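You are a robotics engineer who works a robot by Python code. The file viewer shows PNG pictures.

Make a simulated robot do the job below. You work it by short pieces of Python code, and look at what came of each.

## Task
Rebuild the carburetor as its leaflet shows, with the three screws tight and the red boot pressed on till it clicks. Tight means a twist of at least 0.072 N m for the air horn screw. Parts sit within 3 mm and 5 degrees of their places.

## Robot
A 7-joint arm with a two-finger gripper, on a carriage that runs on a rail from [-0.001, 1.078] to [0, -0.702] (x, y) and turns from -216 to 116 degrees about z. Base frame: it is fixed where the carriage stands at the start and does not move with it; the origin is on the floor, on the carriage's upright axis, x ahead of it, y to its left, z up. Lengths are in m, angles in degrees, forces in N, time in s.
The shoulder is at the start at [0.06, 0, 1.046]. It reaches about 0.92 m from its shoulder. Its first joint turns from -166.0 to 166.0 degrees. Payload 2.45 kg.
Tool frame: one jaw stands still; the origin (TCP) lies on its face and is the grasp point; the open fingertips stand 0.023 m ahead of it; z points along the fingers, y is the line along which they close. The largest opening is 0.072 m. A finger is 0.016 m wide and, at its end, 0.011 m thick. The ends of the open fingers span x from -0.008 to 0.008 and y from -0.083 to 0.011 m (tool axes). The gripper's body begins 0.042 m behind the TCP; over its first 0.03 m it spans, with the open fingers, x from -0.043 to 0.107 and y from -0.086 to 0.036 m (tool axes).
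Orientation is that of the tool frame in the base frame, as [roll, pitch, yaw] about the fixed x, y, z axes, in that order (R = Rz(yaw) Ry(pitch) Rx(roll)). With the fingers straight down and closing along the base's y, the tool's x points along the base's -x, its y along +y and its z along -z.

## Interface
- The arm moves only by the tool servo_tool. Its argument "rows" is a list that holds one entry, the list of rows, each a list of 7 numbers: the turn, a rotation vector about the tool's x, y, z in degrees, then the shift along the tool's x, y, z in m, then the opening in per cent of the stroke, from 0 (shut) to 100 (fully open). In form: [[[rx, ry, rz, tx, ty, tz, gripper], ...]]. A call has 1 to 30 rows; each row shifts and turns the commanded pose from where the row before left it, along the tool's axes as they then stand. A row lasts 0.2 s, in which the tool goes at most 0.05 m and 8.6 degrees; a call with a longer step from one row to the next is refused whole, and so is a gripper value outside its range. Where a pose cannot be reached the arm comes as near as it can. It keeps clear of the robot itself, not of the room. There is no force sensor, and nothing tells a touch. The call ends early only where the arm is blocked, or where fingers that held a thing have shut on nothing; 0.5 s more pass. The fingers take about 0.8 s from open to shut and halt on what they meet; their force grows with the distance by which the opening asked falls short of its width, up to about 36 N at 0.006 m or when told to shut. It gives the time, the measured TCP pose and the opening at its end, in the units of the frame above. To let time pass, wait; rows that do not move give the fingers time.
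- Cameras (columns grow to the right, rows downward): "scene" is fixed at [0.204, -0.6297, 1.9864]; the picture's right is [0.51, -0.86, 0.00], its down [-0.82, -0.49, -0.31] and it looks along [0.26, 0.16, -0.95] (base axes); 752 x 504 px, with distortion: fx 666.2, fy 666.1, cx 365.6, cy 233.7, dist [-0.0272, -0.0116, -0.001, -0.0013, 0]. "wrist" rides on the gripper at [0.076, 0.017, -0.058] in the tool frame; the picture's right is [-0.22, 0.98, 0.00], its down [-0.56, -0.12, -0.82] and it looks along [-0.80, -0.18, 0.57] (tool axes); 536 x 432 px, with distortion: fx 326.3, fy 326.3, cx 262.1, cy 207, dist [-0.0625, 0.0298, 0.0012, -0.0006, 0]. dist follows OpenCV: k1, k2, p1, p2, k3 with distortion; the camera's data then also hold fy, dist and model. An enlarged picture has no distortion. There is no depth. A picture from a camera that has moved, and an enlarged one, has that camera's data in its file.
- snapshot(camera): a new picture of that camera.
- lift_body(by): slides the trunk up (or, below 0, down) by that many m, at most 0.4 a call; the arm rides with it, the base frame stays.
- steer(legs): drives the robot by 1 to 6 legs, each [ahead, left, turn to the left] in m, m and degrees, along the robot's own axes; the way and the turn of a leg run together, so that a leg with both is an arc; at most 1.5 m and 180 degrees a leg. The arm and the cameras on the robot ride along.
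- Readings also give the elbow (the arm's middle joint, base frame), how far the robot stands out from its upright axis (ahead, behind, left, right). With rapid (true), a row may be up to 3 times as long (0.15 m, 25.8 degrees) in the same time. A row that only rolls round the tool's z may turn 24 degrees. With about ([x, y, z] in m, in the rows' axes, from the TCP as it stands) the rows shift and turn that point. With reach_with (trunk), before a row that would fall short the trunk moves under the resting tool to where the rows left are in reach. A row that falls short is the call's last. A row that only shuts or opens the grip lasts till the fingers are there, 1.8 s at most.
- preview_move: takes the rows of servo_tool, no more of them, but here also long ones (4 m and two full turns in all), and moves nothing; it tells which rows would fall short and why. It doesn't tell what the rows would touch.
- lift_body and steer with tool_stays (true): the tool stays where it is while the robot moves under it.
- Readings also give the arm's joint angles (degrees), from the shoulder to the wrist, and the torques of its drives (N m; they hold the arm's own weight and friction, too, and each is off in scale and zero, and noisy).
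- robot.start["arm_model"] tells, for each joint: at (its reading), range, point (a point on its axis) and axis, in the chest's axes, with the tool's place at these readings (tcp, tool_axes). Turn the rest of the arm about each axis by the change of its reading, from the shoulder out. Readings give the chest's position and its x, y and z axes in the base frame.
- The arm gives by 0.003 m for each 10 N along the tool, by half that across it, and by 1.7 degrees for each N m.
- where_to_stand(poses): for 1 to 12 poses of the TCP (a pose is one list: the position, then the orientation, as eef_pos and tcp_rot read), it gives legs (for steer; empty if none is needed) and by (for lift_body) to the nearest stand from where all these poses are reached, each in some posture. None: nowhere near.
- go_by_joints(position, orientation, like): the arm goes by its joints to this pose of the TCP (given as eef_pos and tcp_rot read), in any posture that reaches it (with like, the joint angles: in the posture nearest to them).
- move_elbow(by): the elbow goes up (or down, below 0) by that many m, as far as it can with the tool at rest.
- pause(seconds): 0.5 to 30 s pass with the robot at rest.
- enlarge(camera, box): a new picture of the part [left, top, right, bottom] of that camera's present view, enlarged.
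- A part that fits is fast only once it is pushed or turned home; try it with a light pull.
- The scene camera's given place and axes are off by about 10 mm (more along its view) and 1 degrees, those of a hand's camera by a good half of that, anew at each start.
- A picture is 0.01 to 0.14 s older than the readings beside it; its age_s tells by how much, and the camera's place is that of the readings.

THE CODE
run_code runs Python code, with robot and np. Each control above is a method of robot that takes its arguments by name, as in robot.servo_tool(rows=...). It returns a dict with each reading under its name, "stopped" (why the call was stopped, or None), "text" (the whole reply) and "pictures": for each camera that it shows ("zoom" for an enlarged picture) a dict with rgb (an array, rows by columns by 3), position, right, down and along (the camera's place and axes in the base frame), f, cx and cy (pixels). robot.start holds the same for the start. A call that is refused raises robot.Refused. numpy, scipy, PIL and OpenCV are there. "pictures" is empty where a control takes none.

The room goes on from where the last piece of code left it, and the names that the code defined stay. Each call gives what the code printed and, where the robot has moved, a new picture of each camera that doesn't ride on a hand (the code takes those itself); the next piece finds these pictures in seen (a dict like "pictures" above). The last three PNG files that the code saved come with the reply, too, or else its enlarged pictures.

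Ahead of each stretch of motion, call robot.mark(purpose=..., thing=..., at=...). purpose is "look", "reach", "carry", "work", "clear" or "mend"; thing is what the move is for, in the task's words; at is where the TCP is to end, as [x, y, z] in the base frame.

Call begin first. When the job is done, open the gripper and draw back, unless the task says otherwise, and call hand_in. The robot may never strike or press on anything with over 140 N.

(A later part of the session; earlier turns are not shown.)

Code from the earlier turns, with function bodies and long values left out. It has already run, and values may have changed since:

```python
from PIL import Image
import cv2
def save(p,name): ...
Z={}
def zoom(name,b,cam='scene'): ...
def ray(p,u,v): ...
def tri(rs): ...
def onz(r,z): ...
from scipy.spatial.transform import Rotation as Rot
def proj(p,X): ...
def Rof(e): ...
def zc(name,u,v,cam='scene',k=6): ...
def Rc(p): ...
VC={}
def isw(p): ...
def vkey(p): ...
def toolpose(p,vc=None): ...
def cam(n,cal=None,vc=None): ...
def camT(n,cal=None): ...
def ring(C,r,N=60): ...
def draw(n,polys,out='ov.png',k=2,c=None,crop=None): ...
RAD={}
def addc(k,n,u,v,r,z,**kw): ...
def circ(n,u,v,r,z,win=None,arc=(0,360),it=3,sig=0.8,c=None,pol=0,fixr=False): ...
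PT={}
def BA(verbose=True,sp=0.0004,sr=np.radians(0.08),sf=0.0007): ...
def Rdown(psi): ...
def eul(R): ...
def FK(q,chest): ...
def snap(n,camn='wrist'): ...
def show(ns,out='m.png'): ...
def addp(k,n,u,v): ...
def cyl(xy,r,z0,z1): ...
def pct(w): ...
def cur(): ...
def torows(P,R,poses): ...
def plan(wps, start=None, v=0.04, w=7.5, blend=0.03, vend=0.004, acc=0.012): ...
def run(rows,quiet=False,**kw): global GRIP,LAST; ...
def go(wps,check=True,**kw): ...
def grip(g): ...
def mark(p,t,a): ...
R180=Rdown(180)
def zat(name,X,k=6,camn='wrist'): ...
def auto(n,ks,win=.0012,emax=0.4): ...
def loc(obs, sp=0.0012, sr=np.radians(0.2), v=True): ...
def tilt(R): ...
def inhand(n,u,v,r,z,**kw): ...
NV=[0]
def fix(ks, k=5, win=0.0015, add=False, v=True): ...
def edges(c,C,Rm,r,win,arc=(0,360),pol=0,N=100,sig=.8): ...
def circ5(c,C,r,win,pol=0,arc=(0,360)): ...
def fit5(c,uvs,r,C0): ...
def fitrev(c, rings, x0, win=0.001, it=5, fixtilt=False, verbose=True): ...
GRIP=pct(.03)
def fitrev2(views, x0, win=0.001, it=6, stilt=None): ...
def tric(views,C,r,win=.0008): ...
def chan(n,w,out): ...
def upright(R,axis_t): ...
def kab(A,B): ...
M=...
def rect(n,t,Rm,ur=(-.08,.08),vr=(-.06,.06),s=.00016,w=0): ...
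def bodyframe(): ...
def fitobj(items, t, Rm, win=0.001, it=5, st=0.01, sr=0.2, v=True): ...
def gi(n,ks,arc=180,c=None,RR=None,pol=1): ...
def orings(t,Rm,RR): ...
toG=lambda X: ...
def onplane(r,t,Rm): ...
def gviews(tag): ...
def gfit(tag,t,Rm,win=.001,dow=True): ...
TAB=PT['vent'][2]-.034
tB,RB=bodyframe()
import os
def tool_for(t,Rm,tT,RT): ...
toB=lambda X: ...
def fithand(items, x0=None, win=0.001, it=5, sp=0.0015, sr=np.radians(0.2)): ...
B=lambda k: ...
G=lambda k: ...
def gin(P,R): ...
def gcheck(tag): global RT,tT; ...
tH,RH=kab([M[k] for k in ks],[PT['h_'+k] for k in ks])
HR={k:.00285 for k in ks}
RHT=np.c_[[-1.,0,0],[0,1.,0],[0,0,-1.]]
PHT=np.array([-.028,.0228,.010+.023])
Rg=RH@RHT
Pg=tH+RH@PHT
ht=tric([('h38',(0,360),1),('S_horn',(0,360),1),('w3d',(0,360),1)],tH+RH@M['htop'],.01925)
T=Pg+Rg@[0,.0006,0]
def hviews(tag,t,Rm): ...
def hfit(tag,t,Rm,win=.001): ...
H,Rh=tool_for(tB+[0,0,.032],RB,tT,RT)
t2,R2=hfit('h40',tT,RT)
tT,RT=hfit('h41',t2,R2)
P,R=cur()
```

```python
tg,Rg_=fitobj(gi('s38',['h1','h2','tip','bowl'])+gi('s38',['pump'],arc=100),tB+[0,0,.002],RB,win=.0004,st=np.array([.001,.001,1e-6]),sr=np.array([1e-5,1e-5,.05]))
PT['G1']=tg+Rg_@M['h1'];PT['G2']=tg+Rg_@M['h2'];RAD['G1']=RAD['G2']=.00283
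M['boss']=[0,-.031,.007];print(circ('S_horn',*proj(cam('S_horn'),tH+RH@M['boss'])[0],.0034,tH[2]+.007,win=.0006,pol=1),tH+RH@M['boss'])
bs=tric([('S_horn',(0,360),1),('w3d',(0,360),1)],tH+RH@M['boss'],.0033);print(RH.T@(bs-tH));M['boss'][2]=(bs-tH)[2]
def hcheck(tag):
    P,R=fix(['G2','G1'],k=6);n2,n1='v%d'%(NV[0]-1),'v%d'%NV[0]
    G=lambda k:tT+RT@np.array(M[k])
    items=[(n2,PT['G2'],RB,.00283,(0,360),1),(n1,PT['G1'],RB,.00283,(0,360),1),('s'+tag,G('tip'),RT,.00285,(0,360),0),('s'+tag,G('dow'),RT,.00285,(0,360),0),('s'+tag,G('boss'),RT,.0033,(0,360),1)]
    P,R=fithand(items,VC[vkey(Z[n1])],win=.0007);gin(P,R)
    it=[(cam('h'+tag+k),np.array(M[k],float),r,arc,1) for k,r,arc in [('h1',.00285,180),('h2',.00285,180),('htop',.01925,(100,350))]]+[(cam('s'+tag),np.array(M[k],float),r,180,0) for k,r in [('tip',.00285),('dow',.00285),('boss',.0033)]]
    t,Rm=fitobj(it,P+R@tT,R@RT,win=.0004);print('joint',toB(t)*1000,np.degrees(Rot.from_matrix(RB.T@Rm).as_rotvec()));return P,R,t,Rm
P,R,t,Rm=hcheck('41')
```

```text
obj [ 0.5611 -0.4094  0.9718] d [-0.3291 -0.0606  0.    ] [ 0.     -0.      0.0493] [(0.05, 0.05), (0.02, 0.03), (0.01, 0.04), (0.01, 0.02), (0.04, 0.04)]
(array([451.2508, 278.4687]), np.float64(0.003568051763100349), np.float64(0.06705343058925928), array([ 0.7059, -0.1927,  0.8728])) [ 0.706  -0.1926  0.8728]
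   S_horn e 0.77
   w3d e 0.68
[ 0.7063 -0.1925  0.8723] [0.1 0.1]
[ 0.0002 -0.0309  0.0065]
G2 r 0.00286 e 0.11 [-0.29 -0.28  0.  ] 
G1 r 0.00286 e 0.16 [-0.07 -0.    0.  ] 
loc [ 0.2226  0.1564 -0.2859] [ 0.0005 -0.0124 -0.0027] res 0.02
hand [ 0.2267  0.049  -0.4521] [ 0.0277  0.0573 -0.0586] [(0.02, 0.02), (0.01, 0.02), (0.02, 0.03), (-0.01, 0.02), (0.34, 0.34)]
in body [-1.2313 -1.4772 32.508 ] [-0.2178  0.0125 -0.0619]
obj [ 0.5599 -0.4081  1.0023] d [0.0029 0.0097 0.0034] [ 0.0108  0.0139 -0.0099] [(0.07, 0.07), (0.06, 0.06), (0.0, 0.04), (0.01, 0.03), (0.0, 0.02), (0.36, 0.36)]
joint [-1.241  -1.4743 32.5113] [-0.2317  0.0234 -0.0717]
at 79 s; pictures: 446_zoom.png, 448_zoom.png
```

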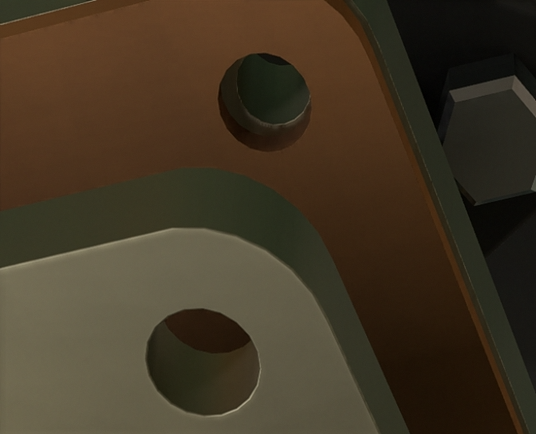

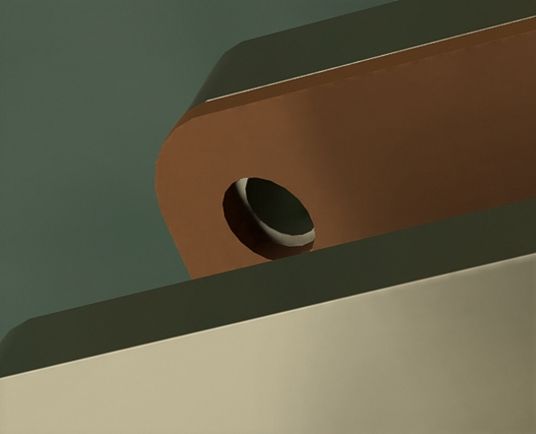

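```python
H,Rh=tool_for(tB+RB@[.00015,0,.0185],RB,tT,RT);mark('carry','air horn',H-[0,0,.011])
go([(H+[0,0,.011],Rh,None,.002),(H,Rh,None,.004)],vend=.002,blend=.001)
hviews('h42',tT,RT);tT,RT=hfit('h42',tT,RT,.0005)
zat('b42',PT['G2'],6);zat('c42',PT['bolt3'],6);zc('s42',362,193);
```

```text
5 rows t 80.5 [0.5834, -0.383, 1.0213] [179.9, 0.0, 90.3] open 0.0448 q [-6.1, 31.9, -11.6, 96.7, -8.7, 60.9, 64.8] tau [0.91, -23.22, -1.46, -8.58, -0.2, 0.43, 0.04]
obj [-0.0275 -0.0223  0.0326] d [-0.0023  0.0027  0.0008] [-0.0144  0.0062 -0.0021] [(0.07, 0.07), (0.06, 0.06), (-0.0, 0.04)]
grasp point in tool [ 0.5059  0.47   -0.4648] [-0.2143 -0.0996  0.2135]
at 80 s; pictures: scene, b42.png, c42.png, s42.png
```

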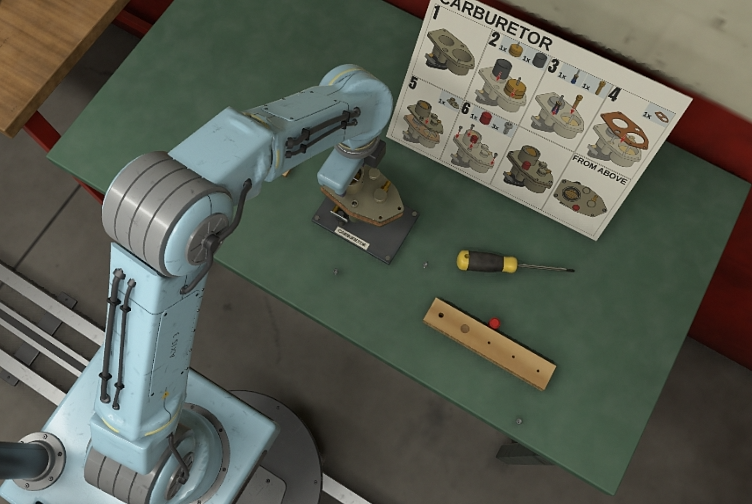

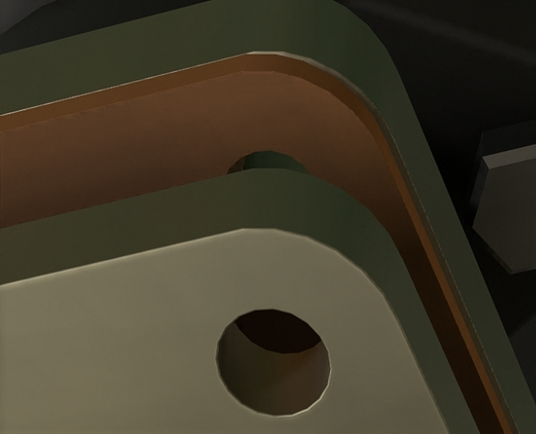

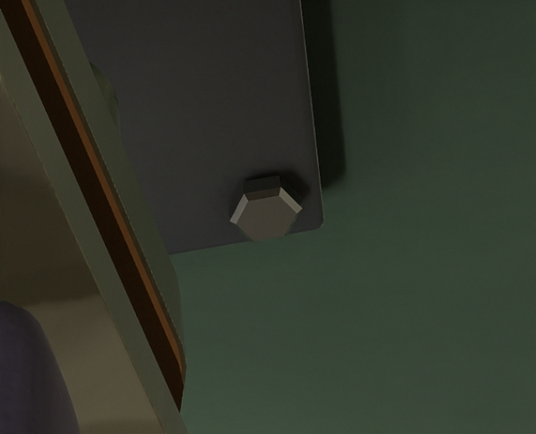

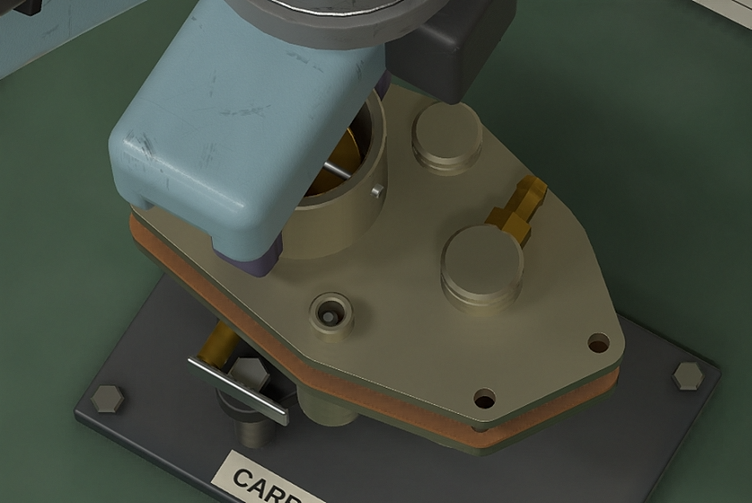

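```python
M['boss']=[0,-.031,.007];G=lambda k:tT+RT@np.array(M[k])
items=[('b42',PT['G2'],RB,.00283,(130,205),1),('b42',PT['G2'],RB,.007,(100,175),-1),('s42',G('tip'),RT,.00285,(0,360),1),('s42',G('dow'),RT,.00285,(0,360),1),('s42',G('boss'),RT,.00357,(0,360),1)]
P,R=cur();P,R=fithand(items,np.r_[H-P,0,0,0],win=.0008);gin(P,R)
e=RB.T@(P+R@tT-tB);assert np.abs(e[:2]).max()<.001
H,Rh=tool_for(tB+RB@[.00015,0,.0073],RB,tT,RT)
go([(H+[0,0,.0098],Rh,None,.0015),(H,Rh,None,.0025)],vend=.001,blend=.0005)
hviews('h43',tT,RT);tT,RT=hfit('h43',tT,RT,.0005);zc('w43',160,70,'wrist',2.6);zc('s43',362,193);
t,Rm=fitobj([(cam('s43'),np.array(M[k],float),r,180,1) for k,r in [('tip',.00285),('boss',.00357)]]+[(cam('s43'),np.array(M['htop'],float),.01925,(-60,40),1)],tB+[0,0,.0078],RB,win=.0005,st=np.array([.001,.001,1e-6]),sr=np.array([1e-5,1e-5,.05]))
```

```text
hand [-0.0552  0.4116 -0.2215] [-0.062  -0.1257 -0.0812] [(0.02, 0.02), (-0.03, 0.03), (-0.01, 0.03), (-0.02, 0.08), (-0.03, 0.09)]
in body [ 0.3973  0.8417 18.181 ] [ 0.4128 -0.1086  0.0414]
5 rows t 81.7 [0.5818, -0.3823, 1.0106] [-179.5, -0.3, 90.2] open 0.0448 q [-5.9, 32.8, -11.4, 97.1, -7.9, 60.0, 64.7] tau [1.16, -22.42, -0.96, -7.43, -0.11, 0.51, 0.07]
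obj [-0.0275 -0.0223  0.0326] d [0.0018 0.0051 0.0079] [0.0029 0.0051 0.0004] [(0.06, 0.06), (0.05, 0.05), (-0.0, 0.04)]
grasp point in tool [ 0.5045  0.4769 -0.4583] [-0.2113 -0.0944  0.214 ]
obj [ 0.5612 -0.4091  0.9776] d [-0.1603  0.1681 -0.    ] [ 0.      0.     -0.0061] [(-0.02, 0.03), (0.34, 0.37), (0.05, 0.21)]
at 82 s; pictures: scene, h43htop.png, w43.png, s43.png
```

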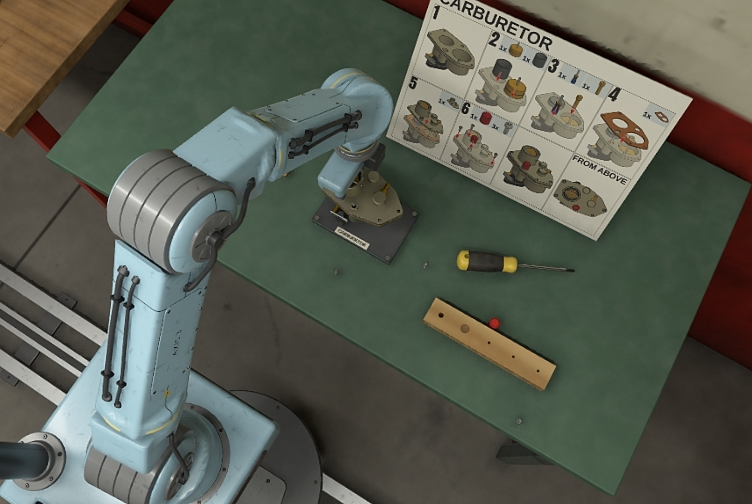

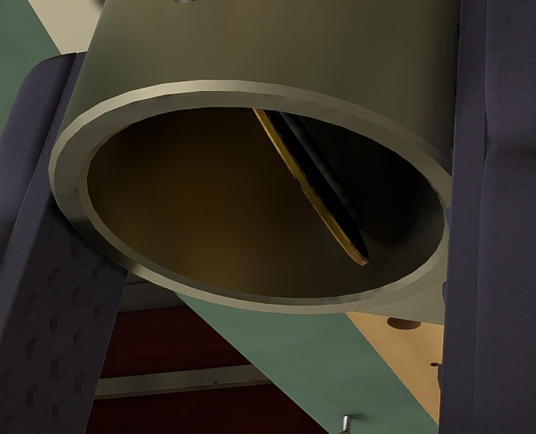

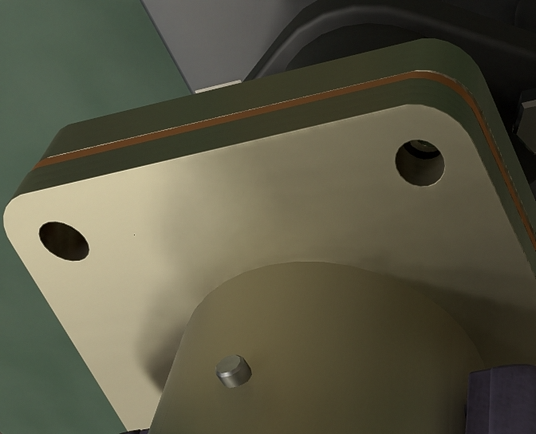

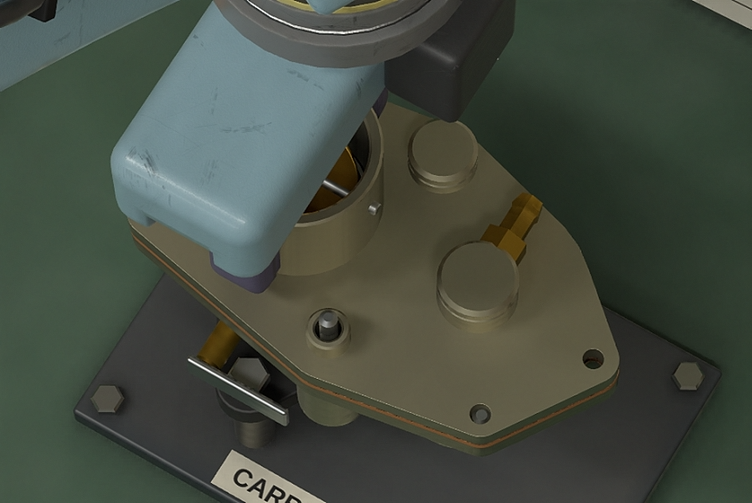

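```python
P,R=cur();mark('clear','air horn',P+[.002,0,.035])
grip(pct(.053))
bt=PT['boot'].copy();T=bt-R180@[0,-.010-.003,.023+.006];mark('reach','red boot',T-[0,.002,.019])
go([(P+R@[0,.0015,-.004],None,None,.004),(P+R@[0,.002,-.038],None,None),([.525,-.56,1.03],Rdown(160),pct(.032)),(T+[0,0,.03],R180,None),(T,R180,None)],blend=.04)
snap('W44');zat('w44',bt-[0,0,.008],4);zc('s44',362,193);print(cur())
```

```text
1 rows t 82.2 [0.5818, -0.3823, 1.0107] [-179.6, -0.3, 90.2] open 0.0529 q [-5.9, 32.8, -11.3, 97.2, -7.9, 59.8, 64.7] tau [0.57, -21.07, -1.42, -7.68, -0.19, 0.39, 0.07]
19 rows t 86.5 [0.5048, -0.6813, 0.9089] [-179.9, -0.2, 179.8] open 0.0328 q [39.7, 43.7, 6.3, 96.4, -19.0, 46.8, -41.9] tau [0.82, -23.36, 0.21, -7.05, -0.18, -0.01, 0.07]
(array([ 0.5048, -0.6809,  0.9088]), array([[-1.    , -0.0004, -0.0005],
       [-0.0004,  1.    , -0.0006],
       [ 0.0005, -0.0006, -1.    ]]))
at 86 s; pictures: scene, W44.png, w44.png, s44.png
```

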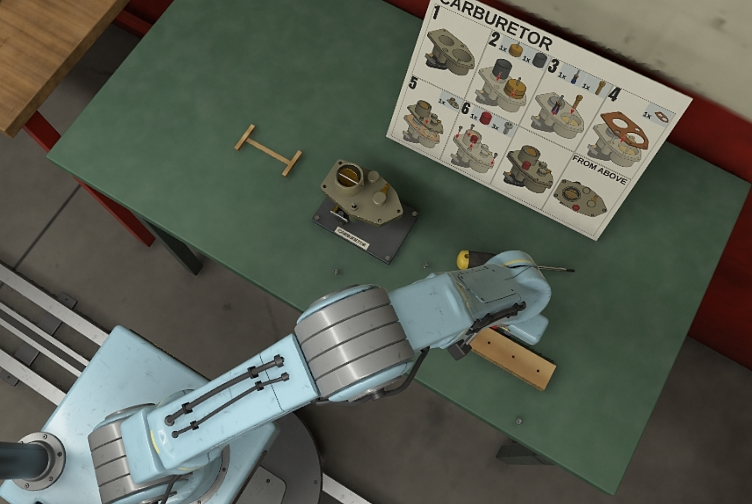

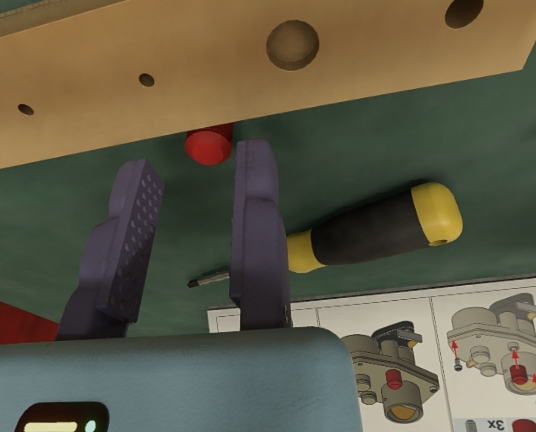

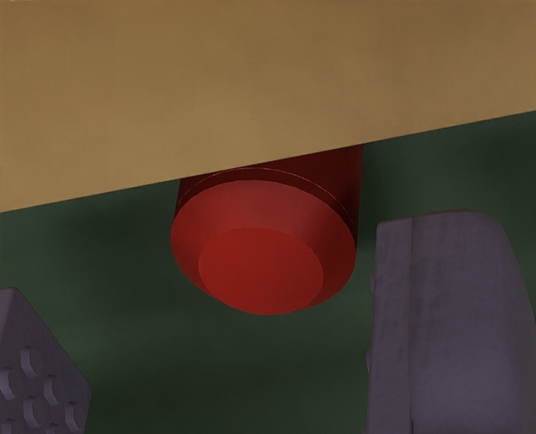

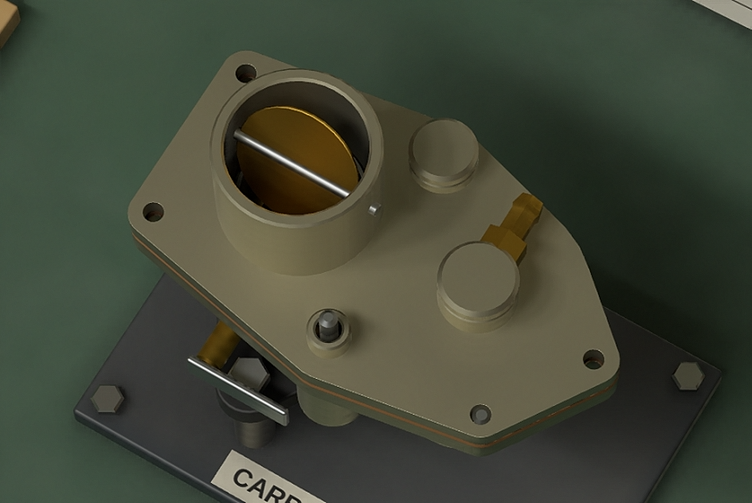

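```python
tH2,RH2=fitobj([(cam('s44'),np.array(M[k],float),r,arc,1) for k,r,arc in [('tip',.00285,180),('h1',.00285,180),('htop',.01925,180)]],tB+[0,0,.0076],RB,win=.0005,st=np.array([.001,.001,1e-6]),sr=np.array([1e-5,1e-5,.05]))
RAD.update(r1=.0045,r2=.0074,r3=.00233,r4=.00233)
P,R=fix(['r3','r4','r1'],add=True)
addc('boot','w44',261,271,.006,bt[2],win=.0004,pol=-1)
bt=tric([('w44',(0,360),-1),('w18b',(0,360),-1),('S_pump',(0,360),-1)],bt,.006,win=.0004);print(R.T@(bt-P),bt[2]-TAB)
pl=[ring(bt,.006),ring(bt-[0,0,.003],.009),ring(bt-[0,0,.006],.009),ring([bt[0],bt[1],TAB],.009)]
draw('w44',pl,'a.png',k=1);draw('w18b',pl,'b.png',k=1)
zc('d44a',375,225,'wrist',2.7);zc('d44b',210,280,'wrist',6);show(['d44a','d44b']);os.remove('d44a.png');os.remove('d44b.png')
```

```text
obj [ 0.5613 -0.4092  0.9774] d [-0.1154  0.0989  0.    ] [ 0.      0.     -0.0089] [(-0.0, 0.02), (-0.01, 0.04), (-0.02, 0.05)]
r3 r 0.00232 e 0.17 [-0.49  0.11  0.  ] 
r4 r 0.00232 e 0.25 [0.12 0.03 0.  ] 
r1 r 0.00453 e 0.41 [-0.03  0.03  0.  ] 
loc [ 0.3384 -0.0168  0.3341] [ 0.0315  0.0006 -0.0984] res 0.13
boot w44 [260.8 272.3] r 0.00601 e 0.28 [ 0.5067 -0.6947  0.8799]
   w44 e 0.26
   w18b e 0.18
   S_pump e 0.06
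[ 0.5067 -0.6946  0.8799] [0.02 0.04 0.02]
[-0.0016 -0.0137  0.0293] 0.019918817615083184
at 86 s; pictures: a.png, b.png, m.png
```

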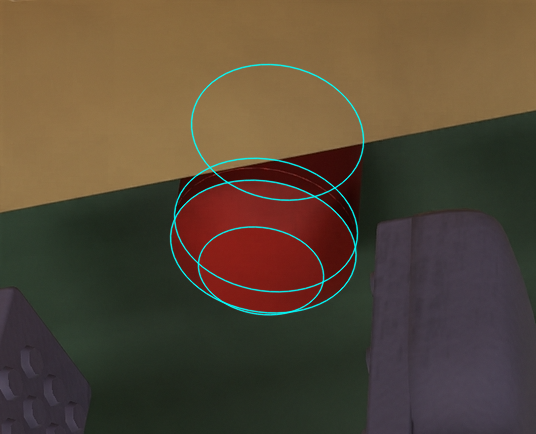

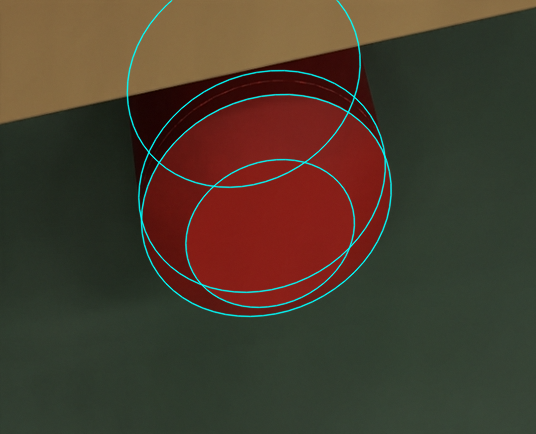

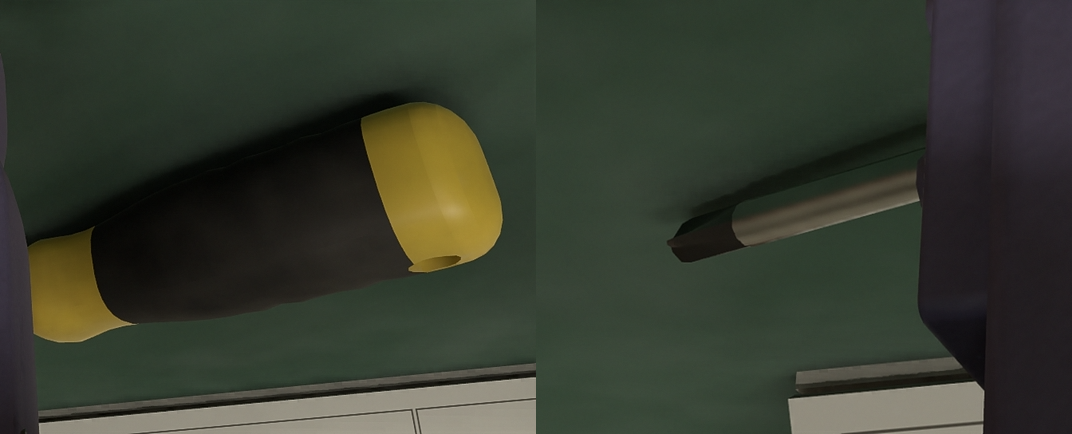

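```python
T=bt-R180@[0,-.009-.0003,.023-.0145];mark('reach','red boot',T)
go([(T+[0,.0015,.013],R180,None,.008),(T,R180,pct(.026),.006)])
grip(pct(.011))
def bfit(n,x0):
    zc(n,225,165,'wrist',4);chan(n,[1,-1,0],'tr')
    c=camT(n);uv,rr,e,C=circ(n,*proj(c,x0)[0],.006,x0[2],win=.0012,c=c,arc=(110,400),fixr=True);print(n,'top in tool',C*1000,e);return C
X=bfit('w45',np.array([0,-.0088,.0085]))
P,R=cur();R200=Rdown(200);BS=tH2+RH2@M['boss'];T=BS+[0,0,.006+.003+.020]-R200@X;mark('carry','red boot',T-[0,0,.016])
go([(P+[0,0,.008],None,None,.004)])
X2=bfit('w46',X);assert np.linalg.norm(X2-X)<.0007
go([(P+[0.002,0.004,.07],R180,None),(T+[-.016,-.11,.02],Rdown(195),None),(T+[-.002,-.002,.016],R200,None),(T,R200,None)],blend=.05,v=.035,acc=.01)
X=bfit('w47',X2);snap('W47');zc('s47',362,193);
```

```text
4 rows t 87.7 [0.5073, -0.6871, 0.8875] [-179.9, -0.2, 179.7] open 0.0256 q [39.7, 46.4, 6.0, 95.5, -18.8, 44.9, -41.3] tau [1.03, -25.03, 0.65, -6.8, -0.14, 0.04, 0.04]
1 rows t 88.8 [0.5055, -0.6862, 0.8885] [-179.9, -0.2, 179.7] open 0.0165 q [39.7, 46.3, 6.1, 95.5, -18.8, 45.0, -41.4] tau [0.74, -25.0, 0.55, -6.42, -0.19, 0.09, 0.06]
w45 top in tool [ 1.3963 -8.1517  8.5   ] 0.24405435310937862
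2 rows t 89.7 [0.5053, -0.6867, 0.8958] [-179.9, -0.2, 179.7] open 0.0165 q [39.8, 45.5, 6.1, 95.6, -18.9, 45.8, -41.8] tau [1.21, -24.93, 0.76, -6.8, -0.22, 0.2, 0.0]
w46 top in tool [ 1.3936 -8.1465  8.5   ] 0.23420847994596639
14 rows t 92.8 [0.5285, -0.4029, 1.0225] [-179.8, -0.1, -160.2] open 0.0165 q [16.8, 25.9, 16.4, 108.2, -24.5, 55.0, -29.8] tau [0.74, -19.25, 0.97, -7.38, -0.18, 0.04, 0.09]
w47 top in tool [ 1.3948 -8.1354  8.5   ] 0.30630404743737827
at 93 s; pictures: scene, w47.png, W47.png, s47.png
```

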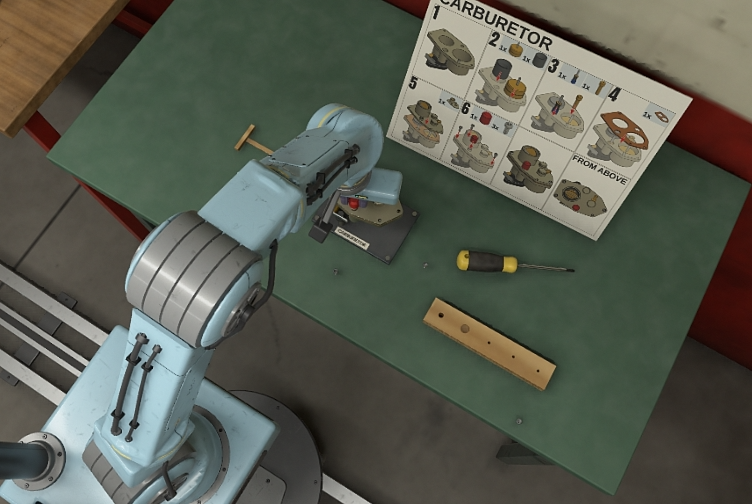

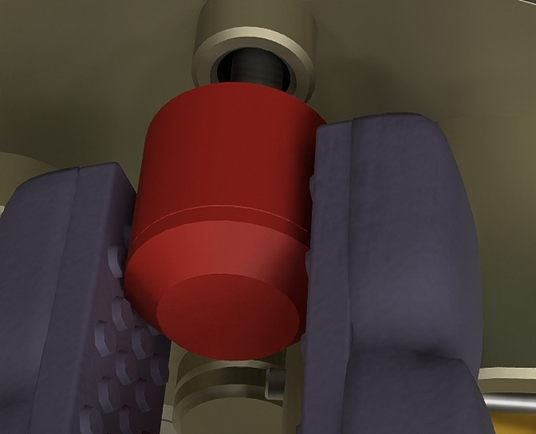

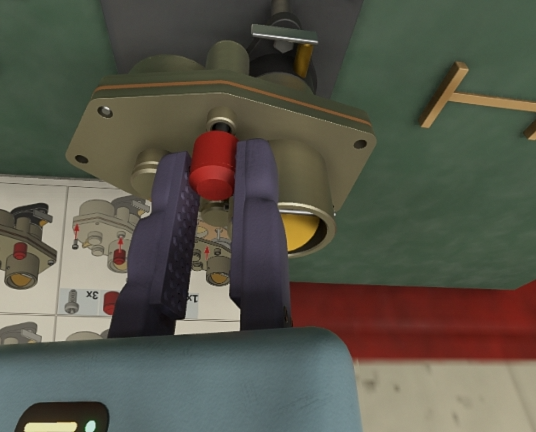

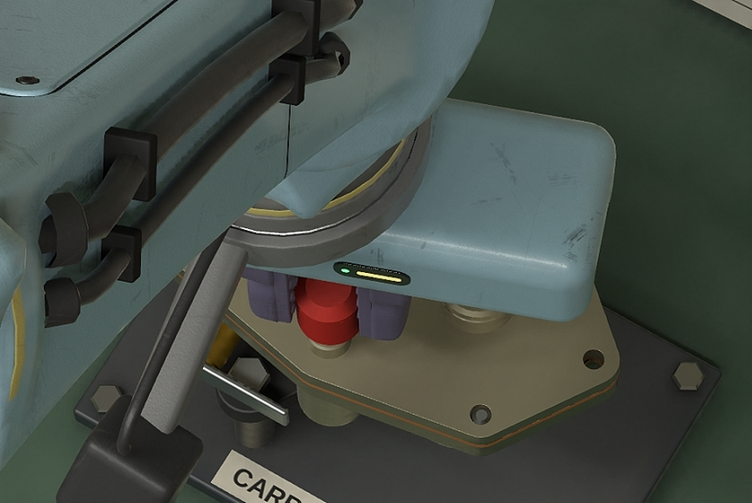

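```python
for k,m in [('H1','h1'),('H2','h2'),('H3','tip')]: PT[k]=tH2+RH2@M[m];RAD[k]=.00287
P,R=fix(['H1','H3'],k=6);print(P,tilt(R))
print('boss',circ('w47',*proj(cam('w47'),BS)[0],.00357,BS[2],win=.0004,arc=(110,290),pol=1,fixr=True)[3],BS)
chan('w47',[1,-1,0],'tw');chan('s47',[1,-1,0],'ts')
top=tric([('w47',(200,480),0),('s47',(130,290),0)],P+R@X,.006,win=.0005)
foot=tric([('tw',(140,270),-1),('ts',(140,280),-1)],top-[0,0,.02],.009)
print(R.T@(top-P),R.T@(foot-P))
pl=[ring(top,.006),ring(foot,.009),ring(BS,.00357)];draw('w47',pl,'a.png',k=1);draw('s47',pl,'b.png',k=5,crop=(270,260,390,370))
```

```text
H1 r 0.00287 e 0.16 [ 0.46 -0.84  0.  ] 
H3 r 0.00286 e 0.19 [ 0.02 -0.15  0.  ] 
loc [-0.3449  0.8767 -0.1101] [0.018  0.0084 0.0193] res 0.04
[ 0.5294 -0.4014  1.0218] [   0.0888   -0.1128 -159.8617]
boss [ 0.5298 -0.4093  0.9844] [ 0.5303 -0.4093  0.9844]
   w47 e 0.22
   s47 e 0.09
[ 0.5313 -0.4095  1.013 ] [0.06 0.06]
   tw e 0.16
   ts e 0.06
[ 0.5314 -0.4096  0.9936] [0.06 0.06]
[ 0.001  -0.0083  0.0088] [ 0.001  -0.0083  0.0282]
at 93 s; pictures: a.png, b.png
```

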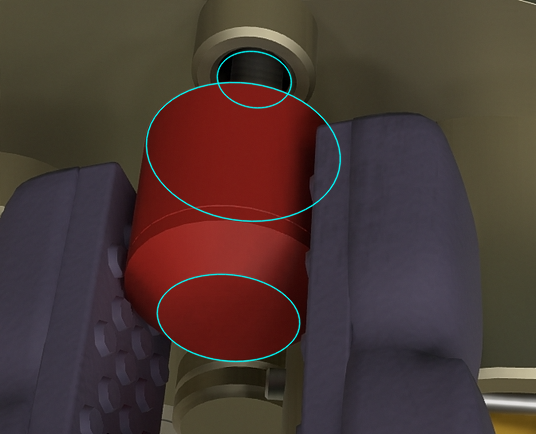

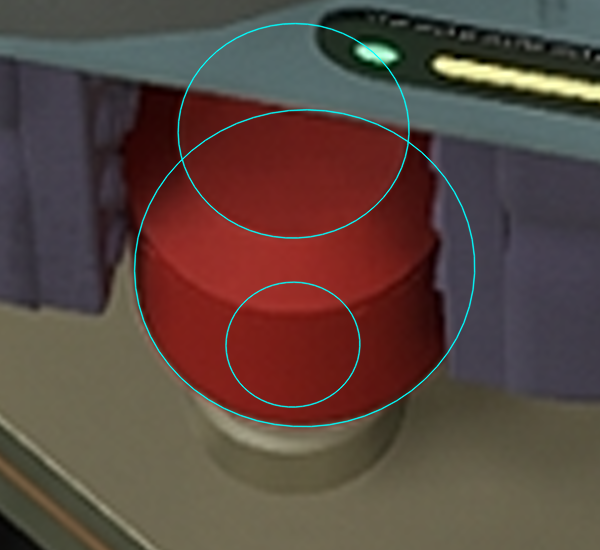

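```python
P,R=cur();Xb=R.T@(top-P);d=np.r_[(BS-foot)[:2],0];T=P+d+[0,0,-(top[2]-.020-tH2[2])];mark('carry','red boot',T)
go([(P+d+[0,0,-.002],None,None,.002),(T,None,None,.003)],vend=.0015,blend=.001)
def bstate(n):
    P,R=fix(['H1','H3'],k=6,v=False);X=bfit(n,Xb);o=camT(n)['position'];Xz=o+(X-o)*(Xb[0]-o[0])/(X[0]-o[0])
    print('TCP',P,tilt(R),'boot top in tool z',Xz[2]*1000,'gap to flange mm',((P+R@Xz)[2]-.020-tH2[2])*1000);return P,R
bstate('w48');print(T);zc('s48',362,193);
```

```text
6 rows t 94.2 [0.5269, -0.402, 1.0067] [-179.8, -0.1, -160.2] open 0.0165 q [16.6, 27.1, 16.0, 109.3, -24.3, 52.3, -28.5] tau [0.6, -18.04, 0.73, -5.88, -0.23, 0.26, 0.05]
loc [ 0.3421 -0.6225  0.2618] [ 0.0931  0.0122 -0.1057] res 0.14
w48 top in tool [ 1.0535 -8.294   8.7948] 0.18294823283296652
TCP [ 0.5284 -0.4014  1.0073] [   0.1544   -0.0804 -159.9576] boot top in tool z 8.857959796054574 gap to flange mm 1.0585531854556685
[ 0.5283 -0.4011  1.0061]
at 94 s; pictures: scene, w48.png, s48.png
```

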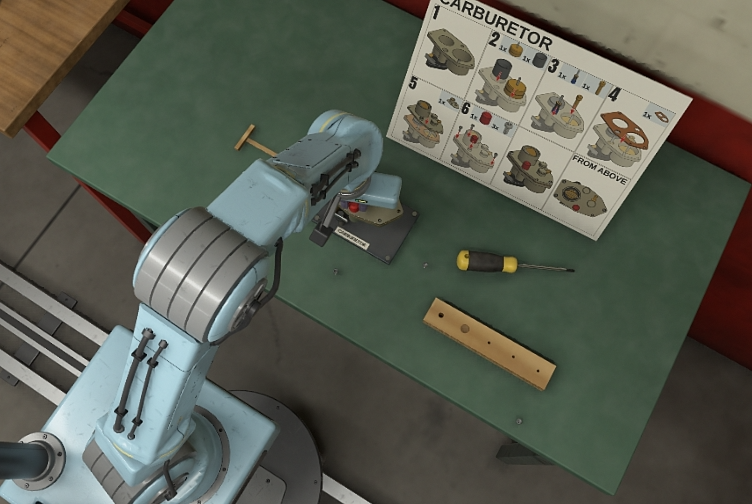

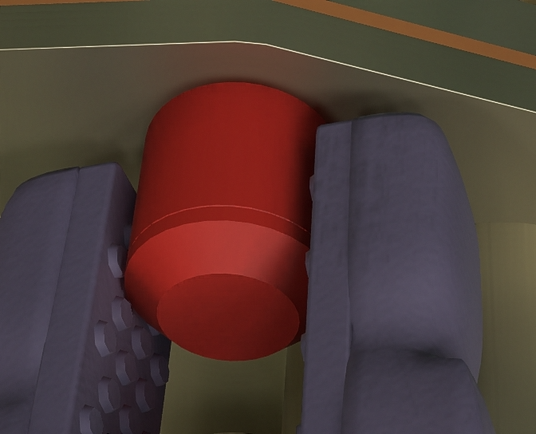

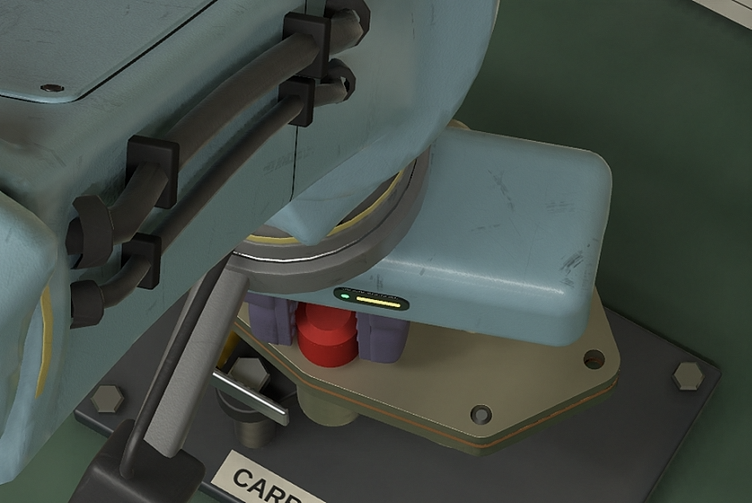

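```python
P,R=cur();mark('work','red boot',P-[0,0,.001])
run([[0,0,0,0,0,.001,GRIP]]*4)
bstate('w49');
```

```text
4 rows t 95.1 [0.5255, -0.4031, 1.0061] [-179.8, 0.1, -160.0] open 0.0165 q [16.6, 27.3, 16.0, 109.3, -24.2, 52.1, -28.5] tau [0.59, -14.15, 0.42, -4.32, -0.29, -0.06, 0.1]
loc [ 0.2214 -0.3292  0.2055] [ 0.074   0.0102 -0.0771] res 0.11
w49 top in tool [ 0.9924 -8.3551  8.7948] 0.15671892728792736
TCP [ 0.5284 -0.4011  1.0063] [   0.0853   -0.0345 -159.9845] boot top in tool z 8.806750666469334 gap to flange mm 0.1599883898588672
at 95 s; pictures: scene, w49.png
```

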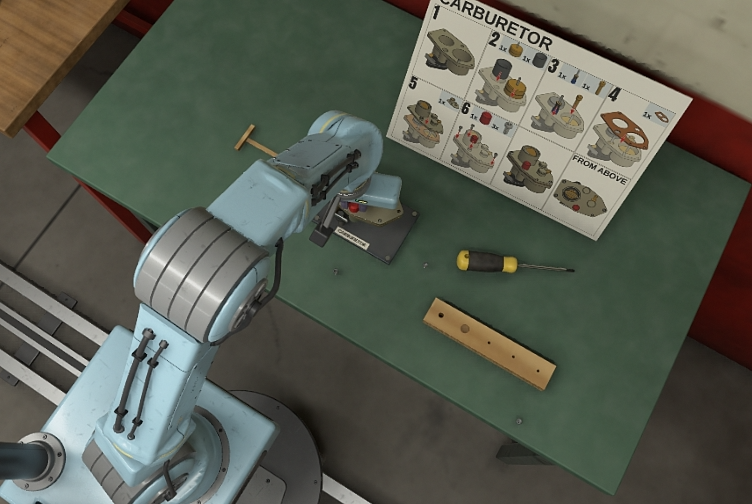

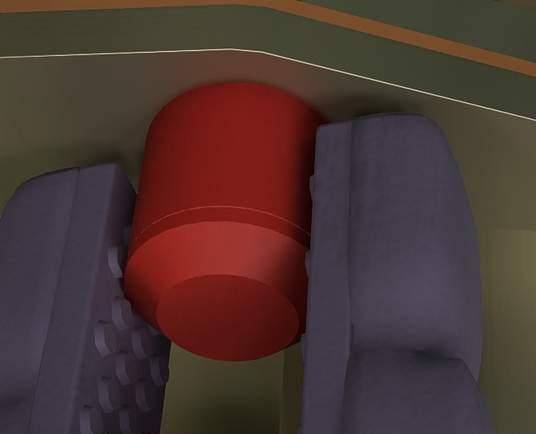

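```python
run([[0,0,0,0,0,.0015,GRIP]]*3)
bstate('w50');zc('s50',362,193)
run([[0,0,0,0,0,-.003,GRIP]]*3+[[0,0,0,0,0,-.0012,GRIP]])
bstate('w51');zc('s51',362,193);show(['w50','w51'])
Image.fromarray(np.hstack([cv2.resize(Z[n]['rgb'][280:460,230:530],None,fx=2,fy=2,interpolation=cv2.INTER_CUBIC) for n in ['s50','s51']])).save('a.png')
for f in ['w50','w51','s50','s51']: os.remove(f+'.png')
```

```text
3 rows t 96.0 [0.5254, -0.403, 1.006] [-179.6, 0.2, -160.0] open 0.0165 q [16.4, 27.3, 15.8, 109.4, -24.4, 51.8, -28.1] tau [0.47, -8.74, -0.21, -1.52, -0.23, -0.2, 0.06]
loc [0.7465 0.3033 0.9766] [ 0.0239 -0.0145 -0.0117] res 0.06
w50 top in tool [ 0.8926 -8.4136  8.7948] 0.2414710395745046
TCP [ 0.5283 -0.4012  1.0063] [   0.3269   -0.2324 -159.8861] boot top in tool z 8.723338574429382 gap to flange mm 0.21837281727754565
4 rows t 96.9 [0.5256, -0.4031, 1.0063] [-179.7, 0.0, -159.9] open 0.0165 q [16.4, 27.1, 15.9, 109.4, -24.3, 52.2, -28.5] tau [1.44, -19.85, 1.33, -7.63, -0.09, 0.28, 0.03]
loc [ 0.0887 -0.4721  0.2195] [-0.074  -0.0162  0.0426] res 0.08
w51 top in tool [ 0.8735 -8.4257  8.7948] 0.29747704224329313
TCP [ 0.5284 -0.4012  1.0063] [   0.1101   -0.2382 -159.8631] boot top in tool z 8.707423424606723 gap to flange mm 0.29105546032937024
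at 97 s; pictures: scene, m.png, a.png
```

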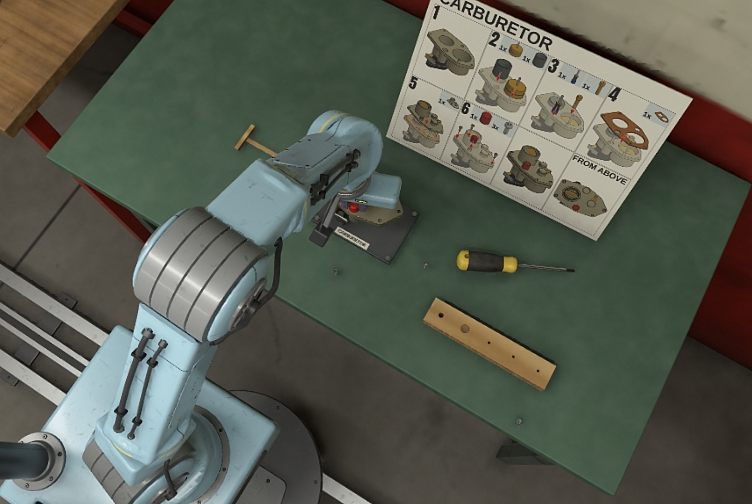

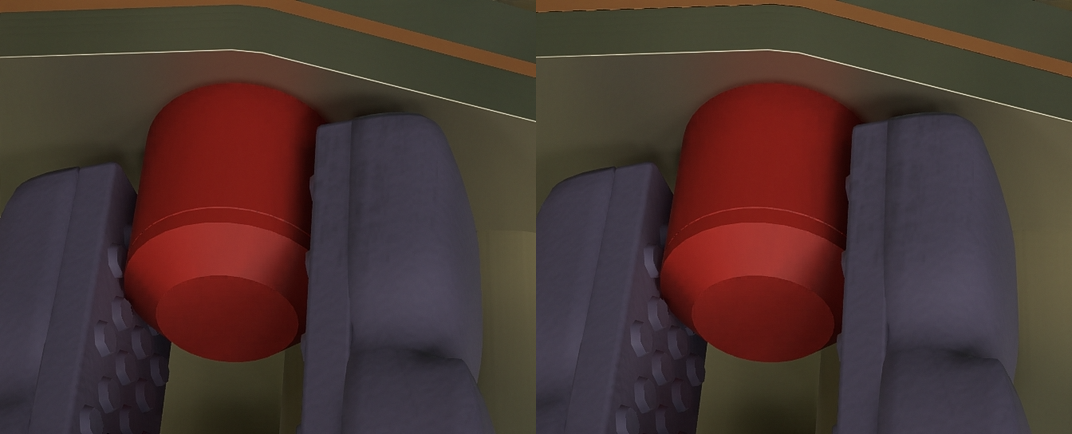

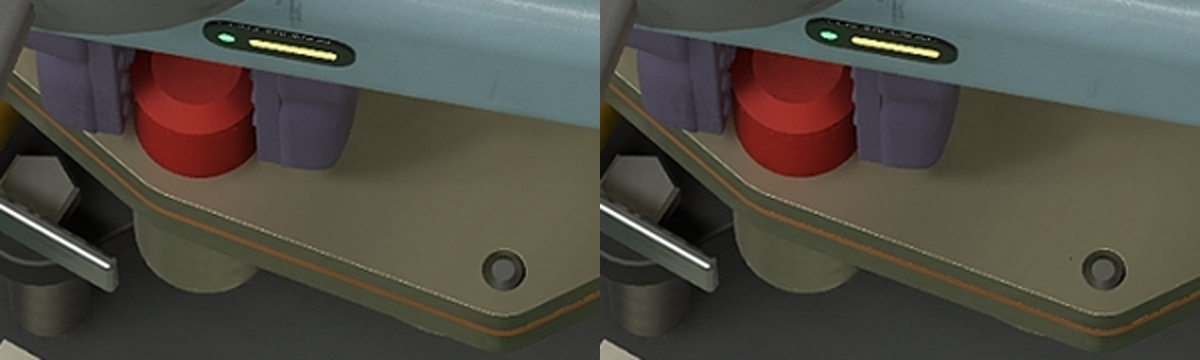

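```python
run([[0,0,0,0,0,-.0011,GRIP]])
bstate('w52');show(['w50','w52']);os.remove('w52.png')
```

```text
1 rows t 97.3 [0.5279, -0.4023, 1.0076] [179.9, -0.2, -160.0] open 0.0165 q [16.6, 27.2, 16.0, 109.1, -24.2, 52.8, -29.0] tau [1.98, -20.52, 0.75, -8.29, -0.38, 0.05, 0.03]
loc [-0.9352  0.7504 -1.4582] [-0.1458 -0.005   0.1666] res 0.25
w52 top in tool [ 0.87   -8.4223  8.7948] 0.29157789823154345
TCP [ 0.5284 -0.4014  1.0065] [  -0.0866   -0.1567 -159.6674] boot top in tool z 8.704434187025107 gap to flange mm 0.47474328250540765
at 97 s; pictures: scene, m.png
```

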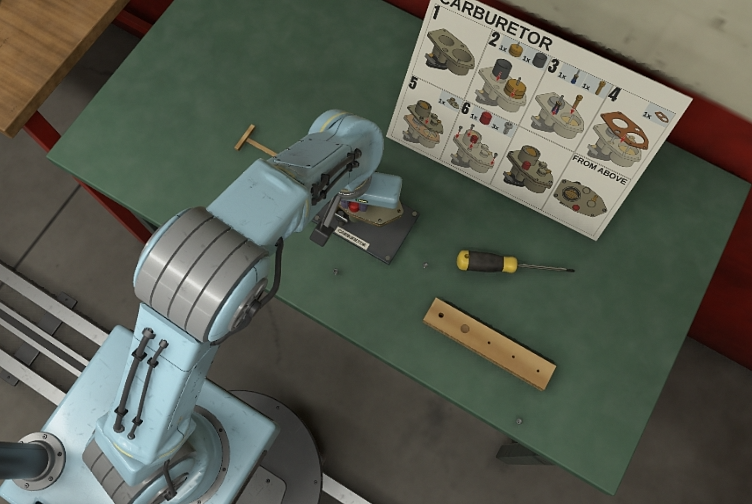

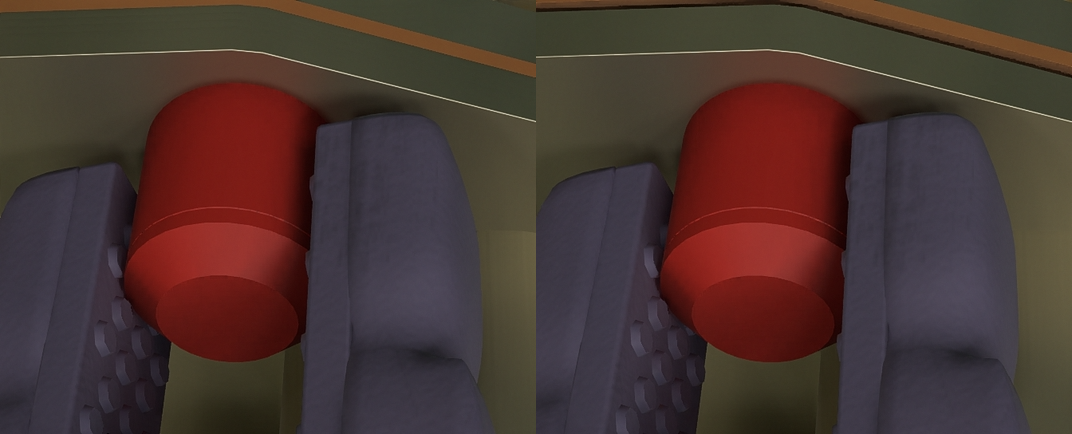

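```python
run([[0,0,0,0,0,.0015,GRIP]]*2,quiet=True)
P,R=cur();mark('clear','red boot',P+[0,0,.03])
grip(pct(.023))
sB=PT['sB'].copy();T=sB-R200@[0,-.0043-.003,.023+.007];mark('reach','screw',T-[0,0,.014])
go([(P+R@[0,.0014,-.003],None,None,.003),(P+R@[0,.002,-.028],None,None),([T[0]-.012,T[1]+.005,1.03],R200,pct(.019)),(T+[0,0,.03],R200,None),(T,R200,None)],blend=.03)
snap('W53');zat('w53',sB-[0,0,.006],6);zc('s53',362,193);print(cur())
```

```text
1 rows t 98.5 [0.527, -0.4018, 1.0056] [-179.9, 0.0, -159.9] open 0.0229 q [16.5, 27.3, 15.9, 109.3, -24.2, 52.0, -28.5] tau [2.24, -18.8, 0.01, -7.31, -0.56, -0.2, 0.0]
11 rows t 101.2 [0.5324, -0.5392, 0.9065] [-180.0, 0.0, -160.0] open 0.0196 q [28.1, 40.4, 11.0, 105.9, -23.0, 40.5, -39.7] tau [0.91, -22.93, 0.91, -5.7, -0.18, 0.04, 0.11]
(array([ 0.5332, -0.5378,  0.905 ]), array([[-0.9395, -0.3426,  0.0004],
       [-0.3426,  0.9395,  0.0001],
       [-0.0004, -0.0001, -1.    ]]))
at 101 s; pictures: scene, W53.png, w53.png, s53.png
```

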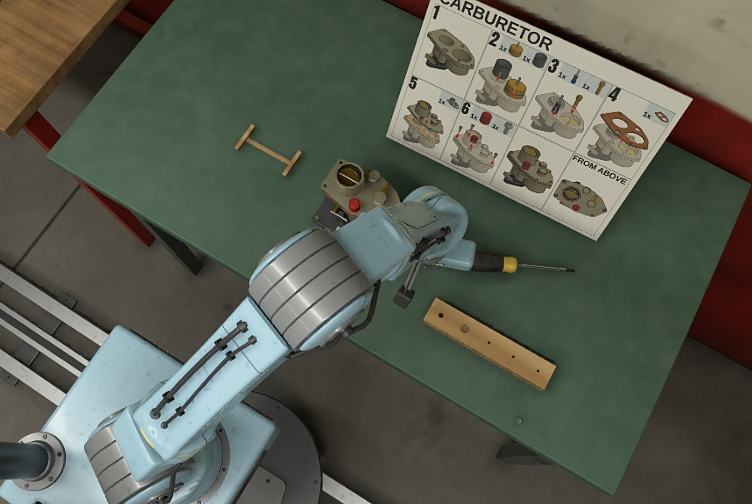

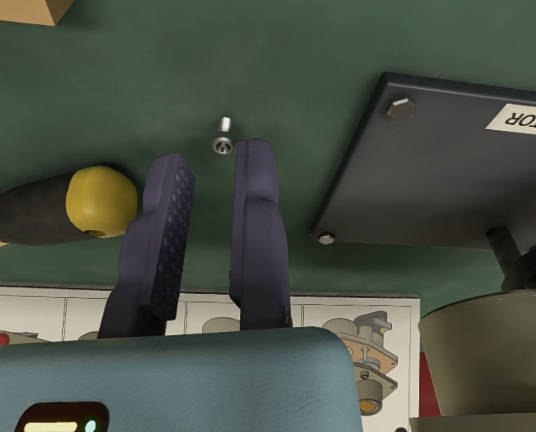

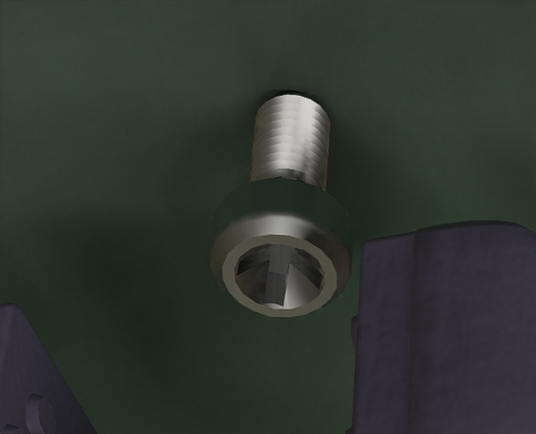

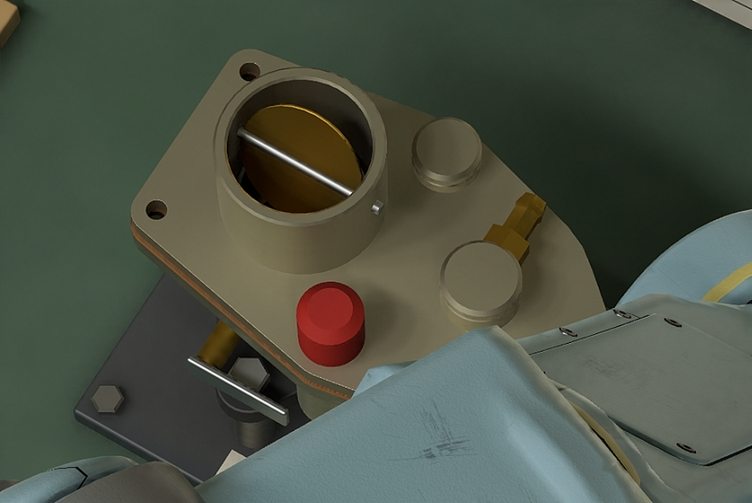

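```python
def hornfit(n,ks):
    global tH2,RH2
    rr={'tip':.00285,'h1':.00285,'h2':.00285,'htop':.01925,'dow':.00285}
    tH2,RH2=fitobj([(cam(n),np.array(M[k],float),rr[k],180,1) for k in ks],tH2,RH2,win=.001,st=np.array([.002,.002,1e-6]),sr=np.array([1e-5,1e-5,.05]))
    for k,m in [('H1','h1'),('H2','h2'),('H3','tip')]: PT[k]=tH2+RH2@M[m];print(k,'off mm',(PT[k]-B(m))*1000)
hornfit('s53',['h1','h2','htop'])
zc('w53b',400,110,'wrist',6);zc('w53c',326,239,'wrist',6)
for n,u,v in [('w53',279,276),('S_tube',377.5,377),('w2c',308.5,195.5)]: addc('sB',n,u,v,.0033,sB[2],win=.0005,pol=-1)
Image.fromarray(cv2.resize(np.clip(Z['w53']['rgb'][60:340,150:400]*1.8,0,255).astype(np.uint8),None,fx=3,fy=3,interpolation=cv2.INTER_CUBIC)).save('a.png')
show(['w53b','w53c']);os.remove('w53b.png');os.remove('w53c.png')
```

```text
obj [ 0.562  -0.4097  0.9774] d [ 0.7157 -0.4993  0.    ] [ 0.      0.     -0.2246] [(-0.02, 0.04), (-0.02, 0.03), (-0.02, 0.06)]
H1 off mm [ 0.8448 -0.3025  7.6   ]
H2 off mm [ 0.8449 -0.4982  7.6   ]
H3 off mm [ 0.3394 -0.4006  7.6   ]
sB w53 [279.3 276.2] r 0.00362 e 0.24 [ 0.536  -0.5444  0.875 ]
sB S_tube [376.9 376.4] r 0.00364 e 0.15 [ 0.5368 -0.5452  0.875 ]
sB w2c [307.5 192.5] r 0.00384 e 0.41 [ 0.5364 -0.5452  0.875 ]
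at 101 s; pictures: a.png, m.png
```

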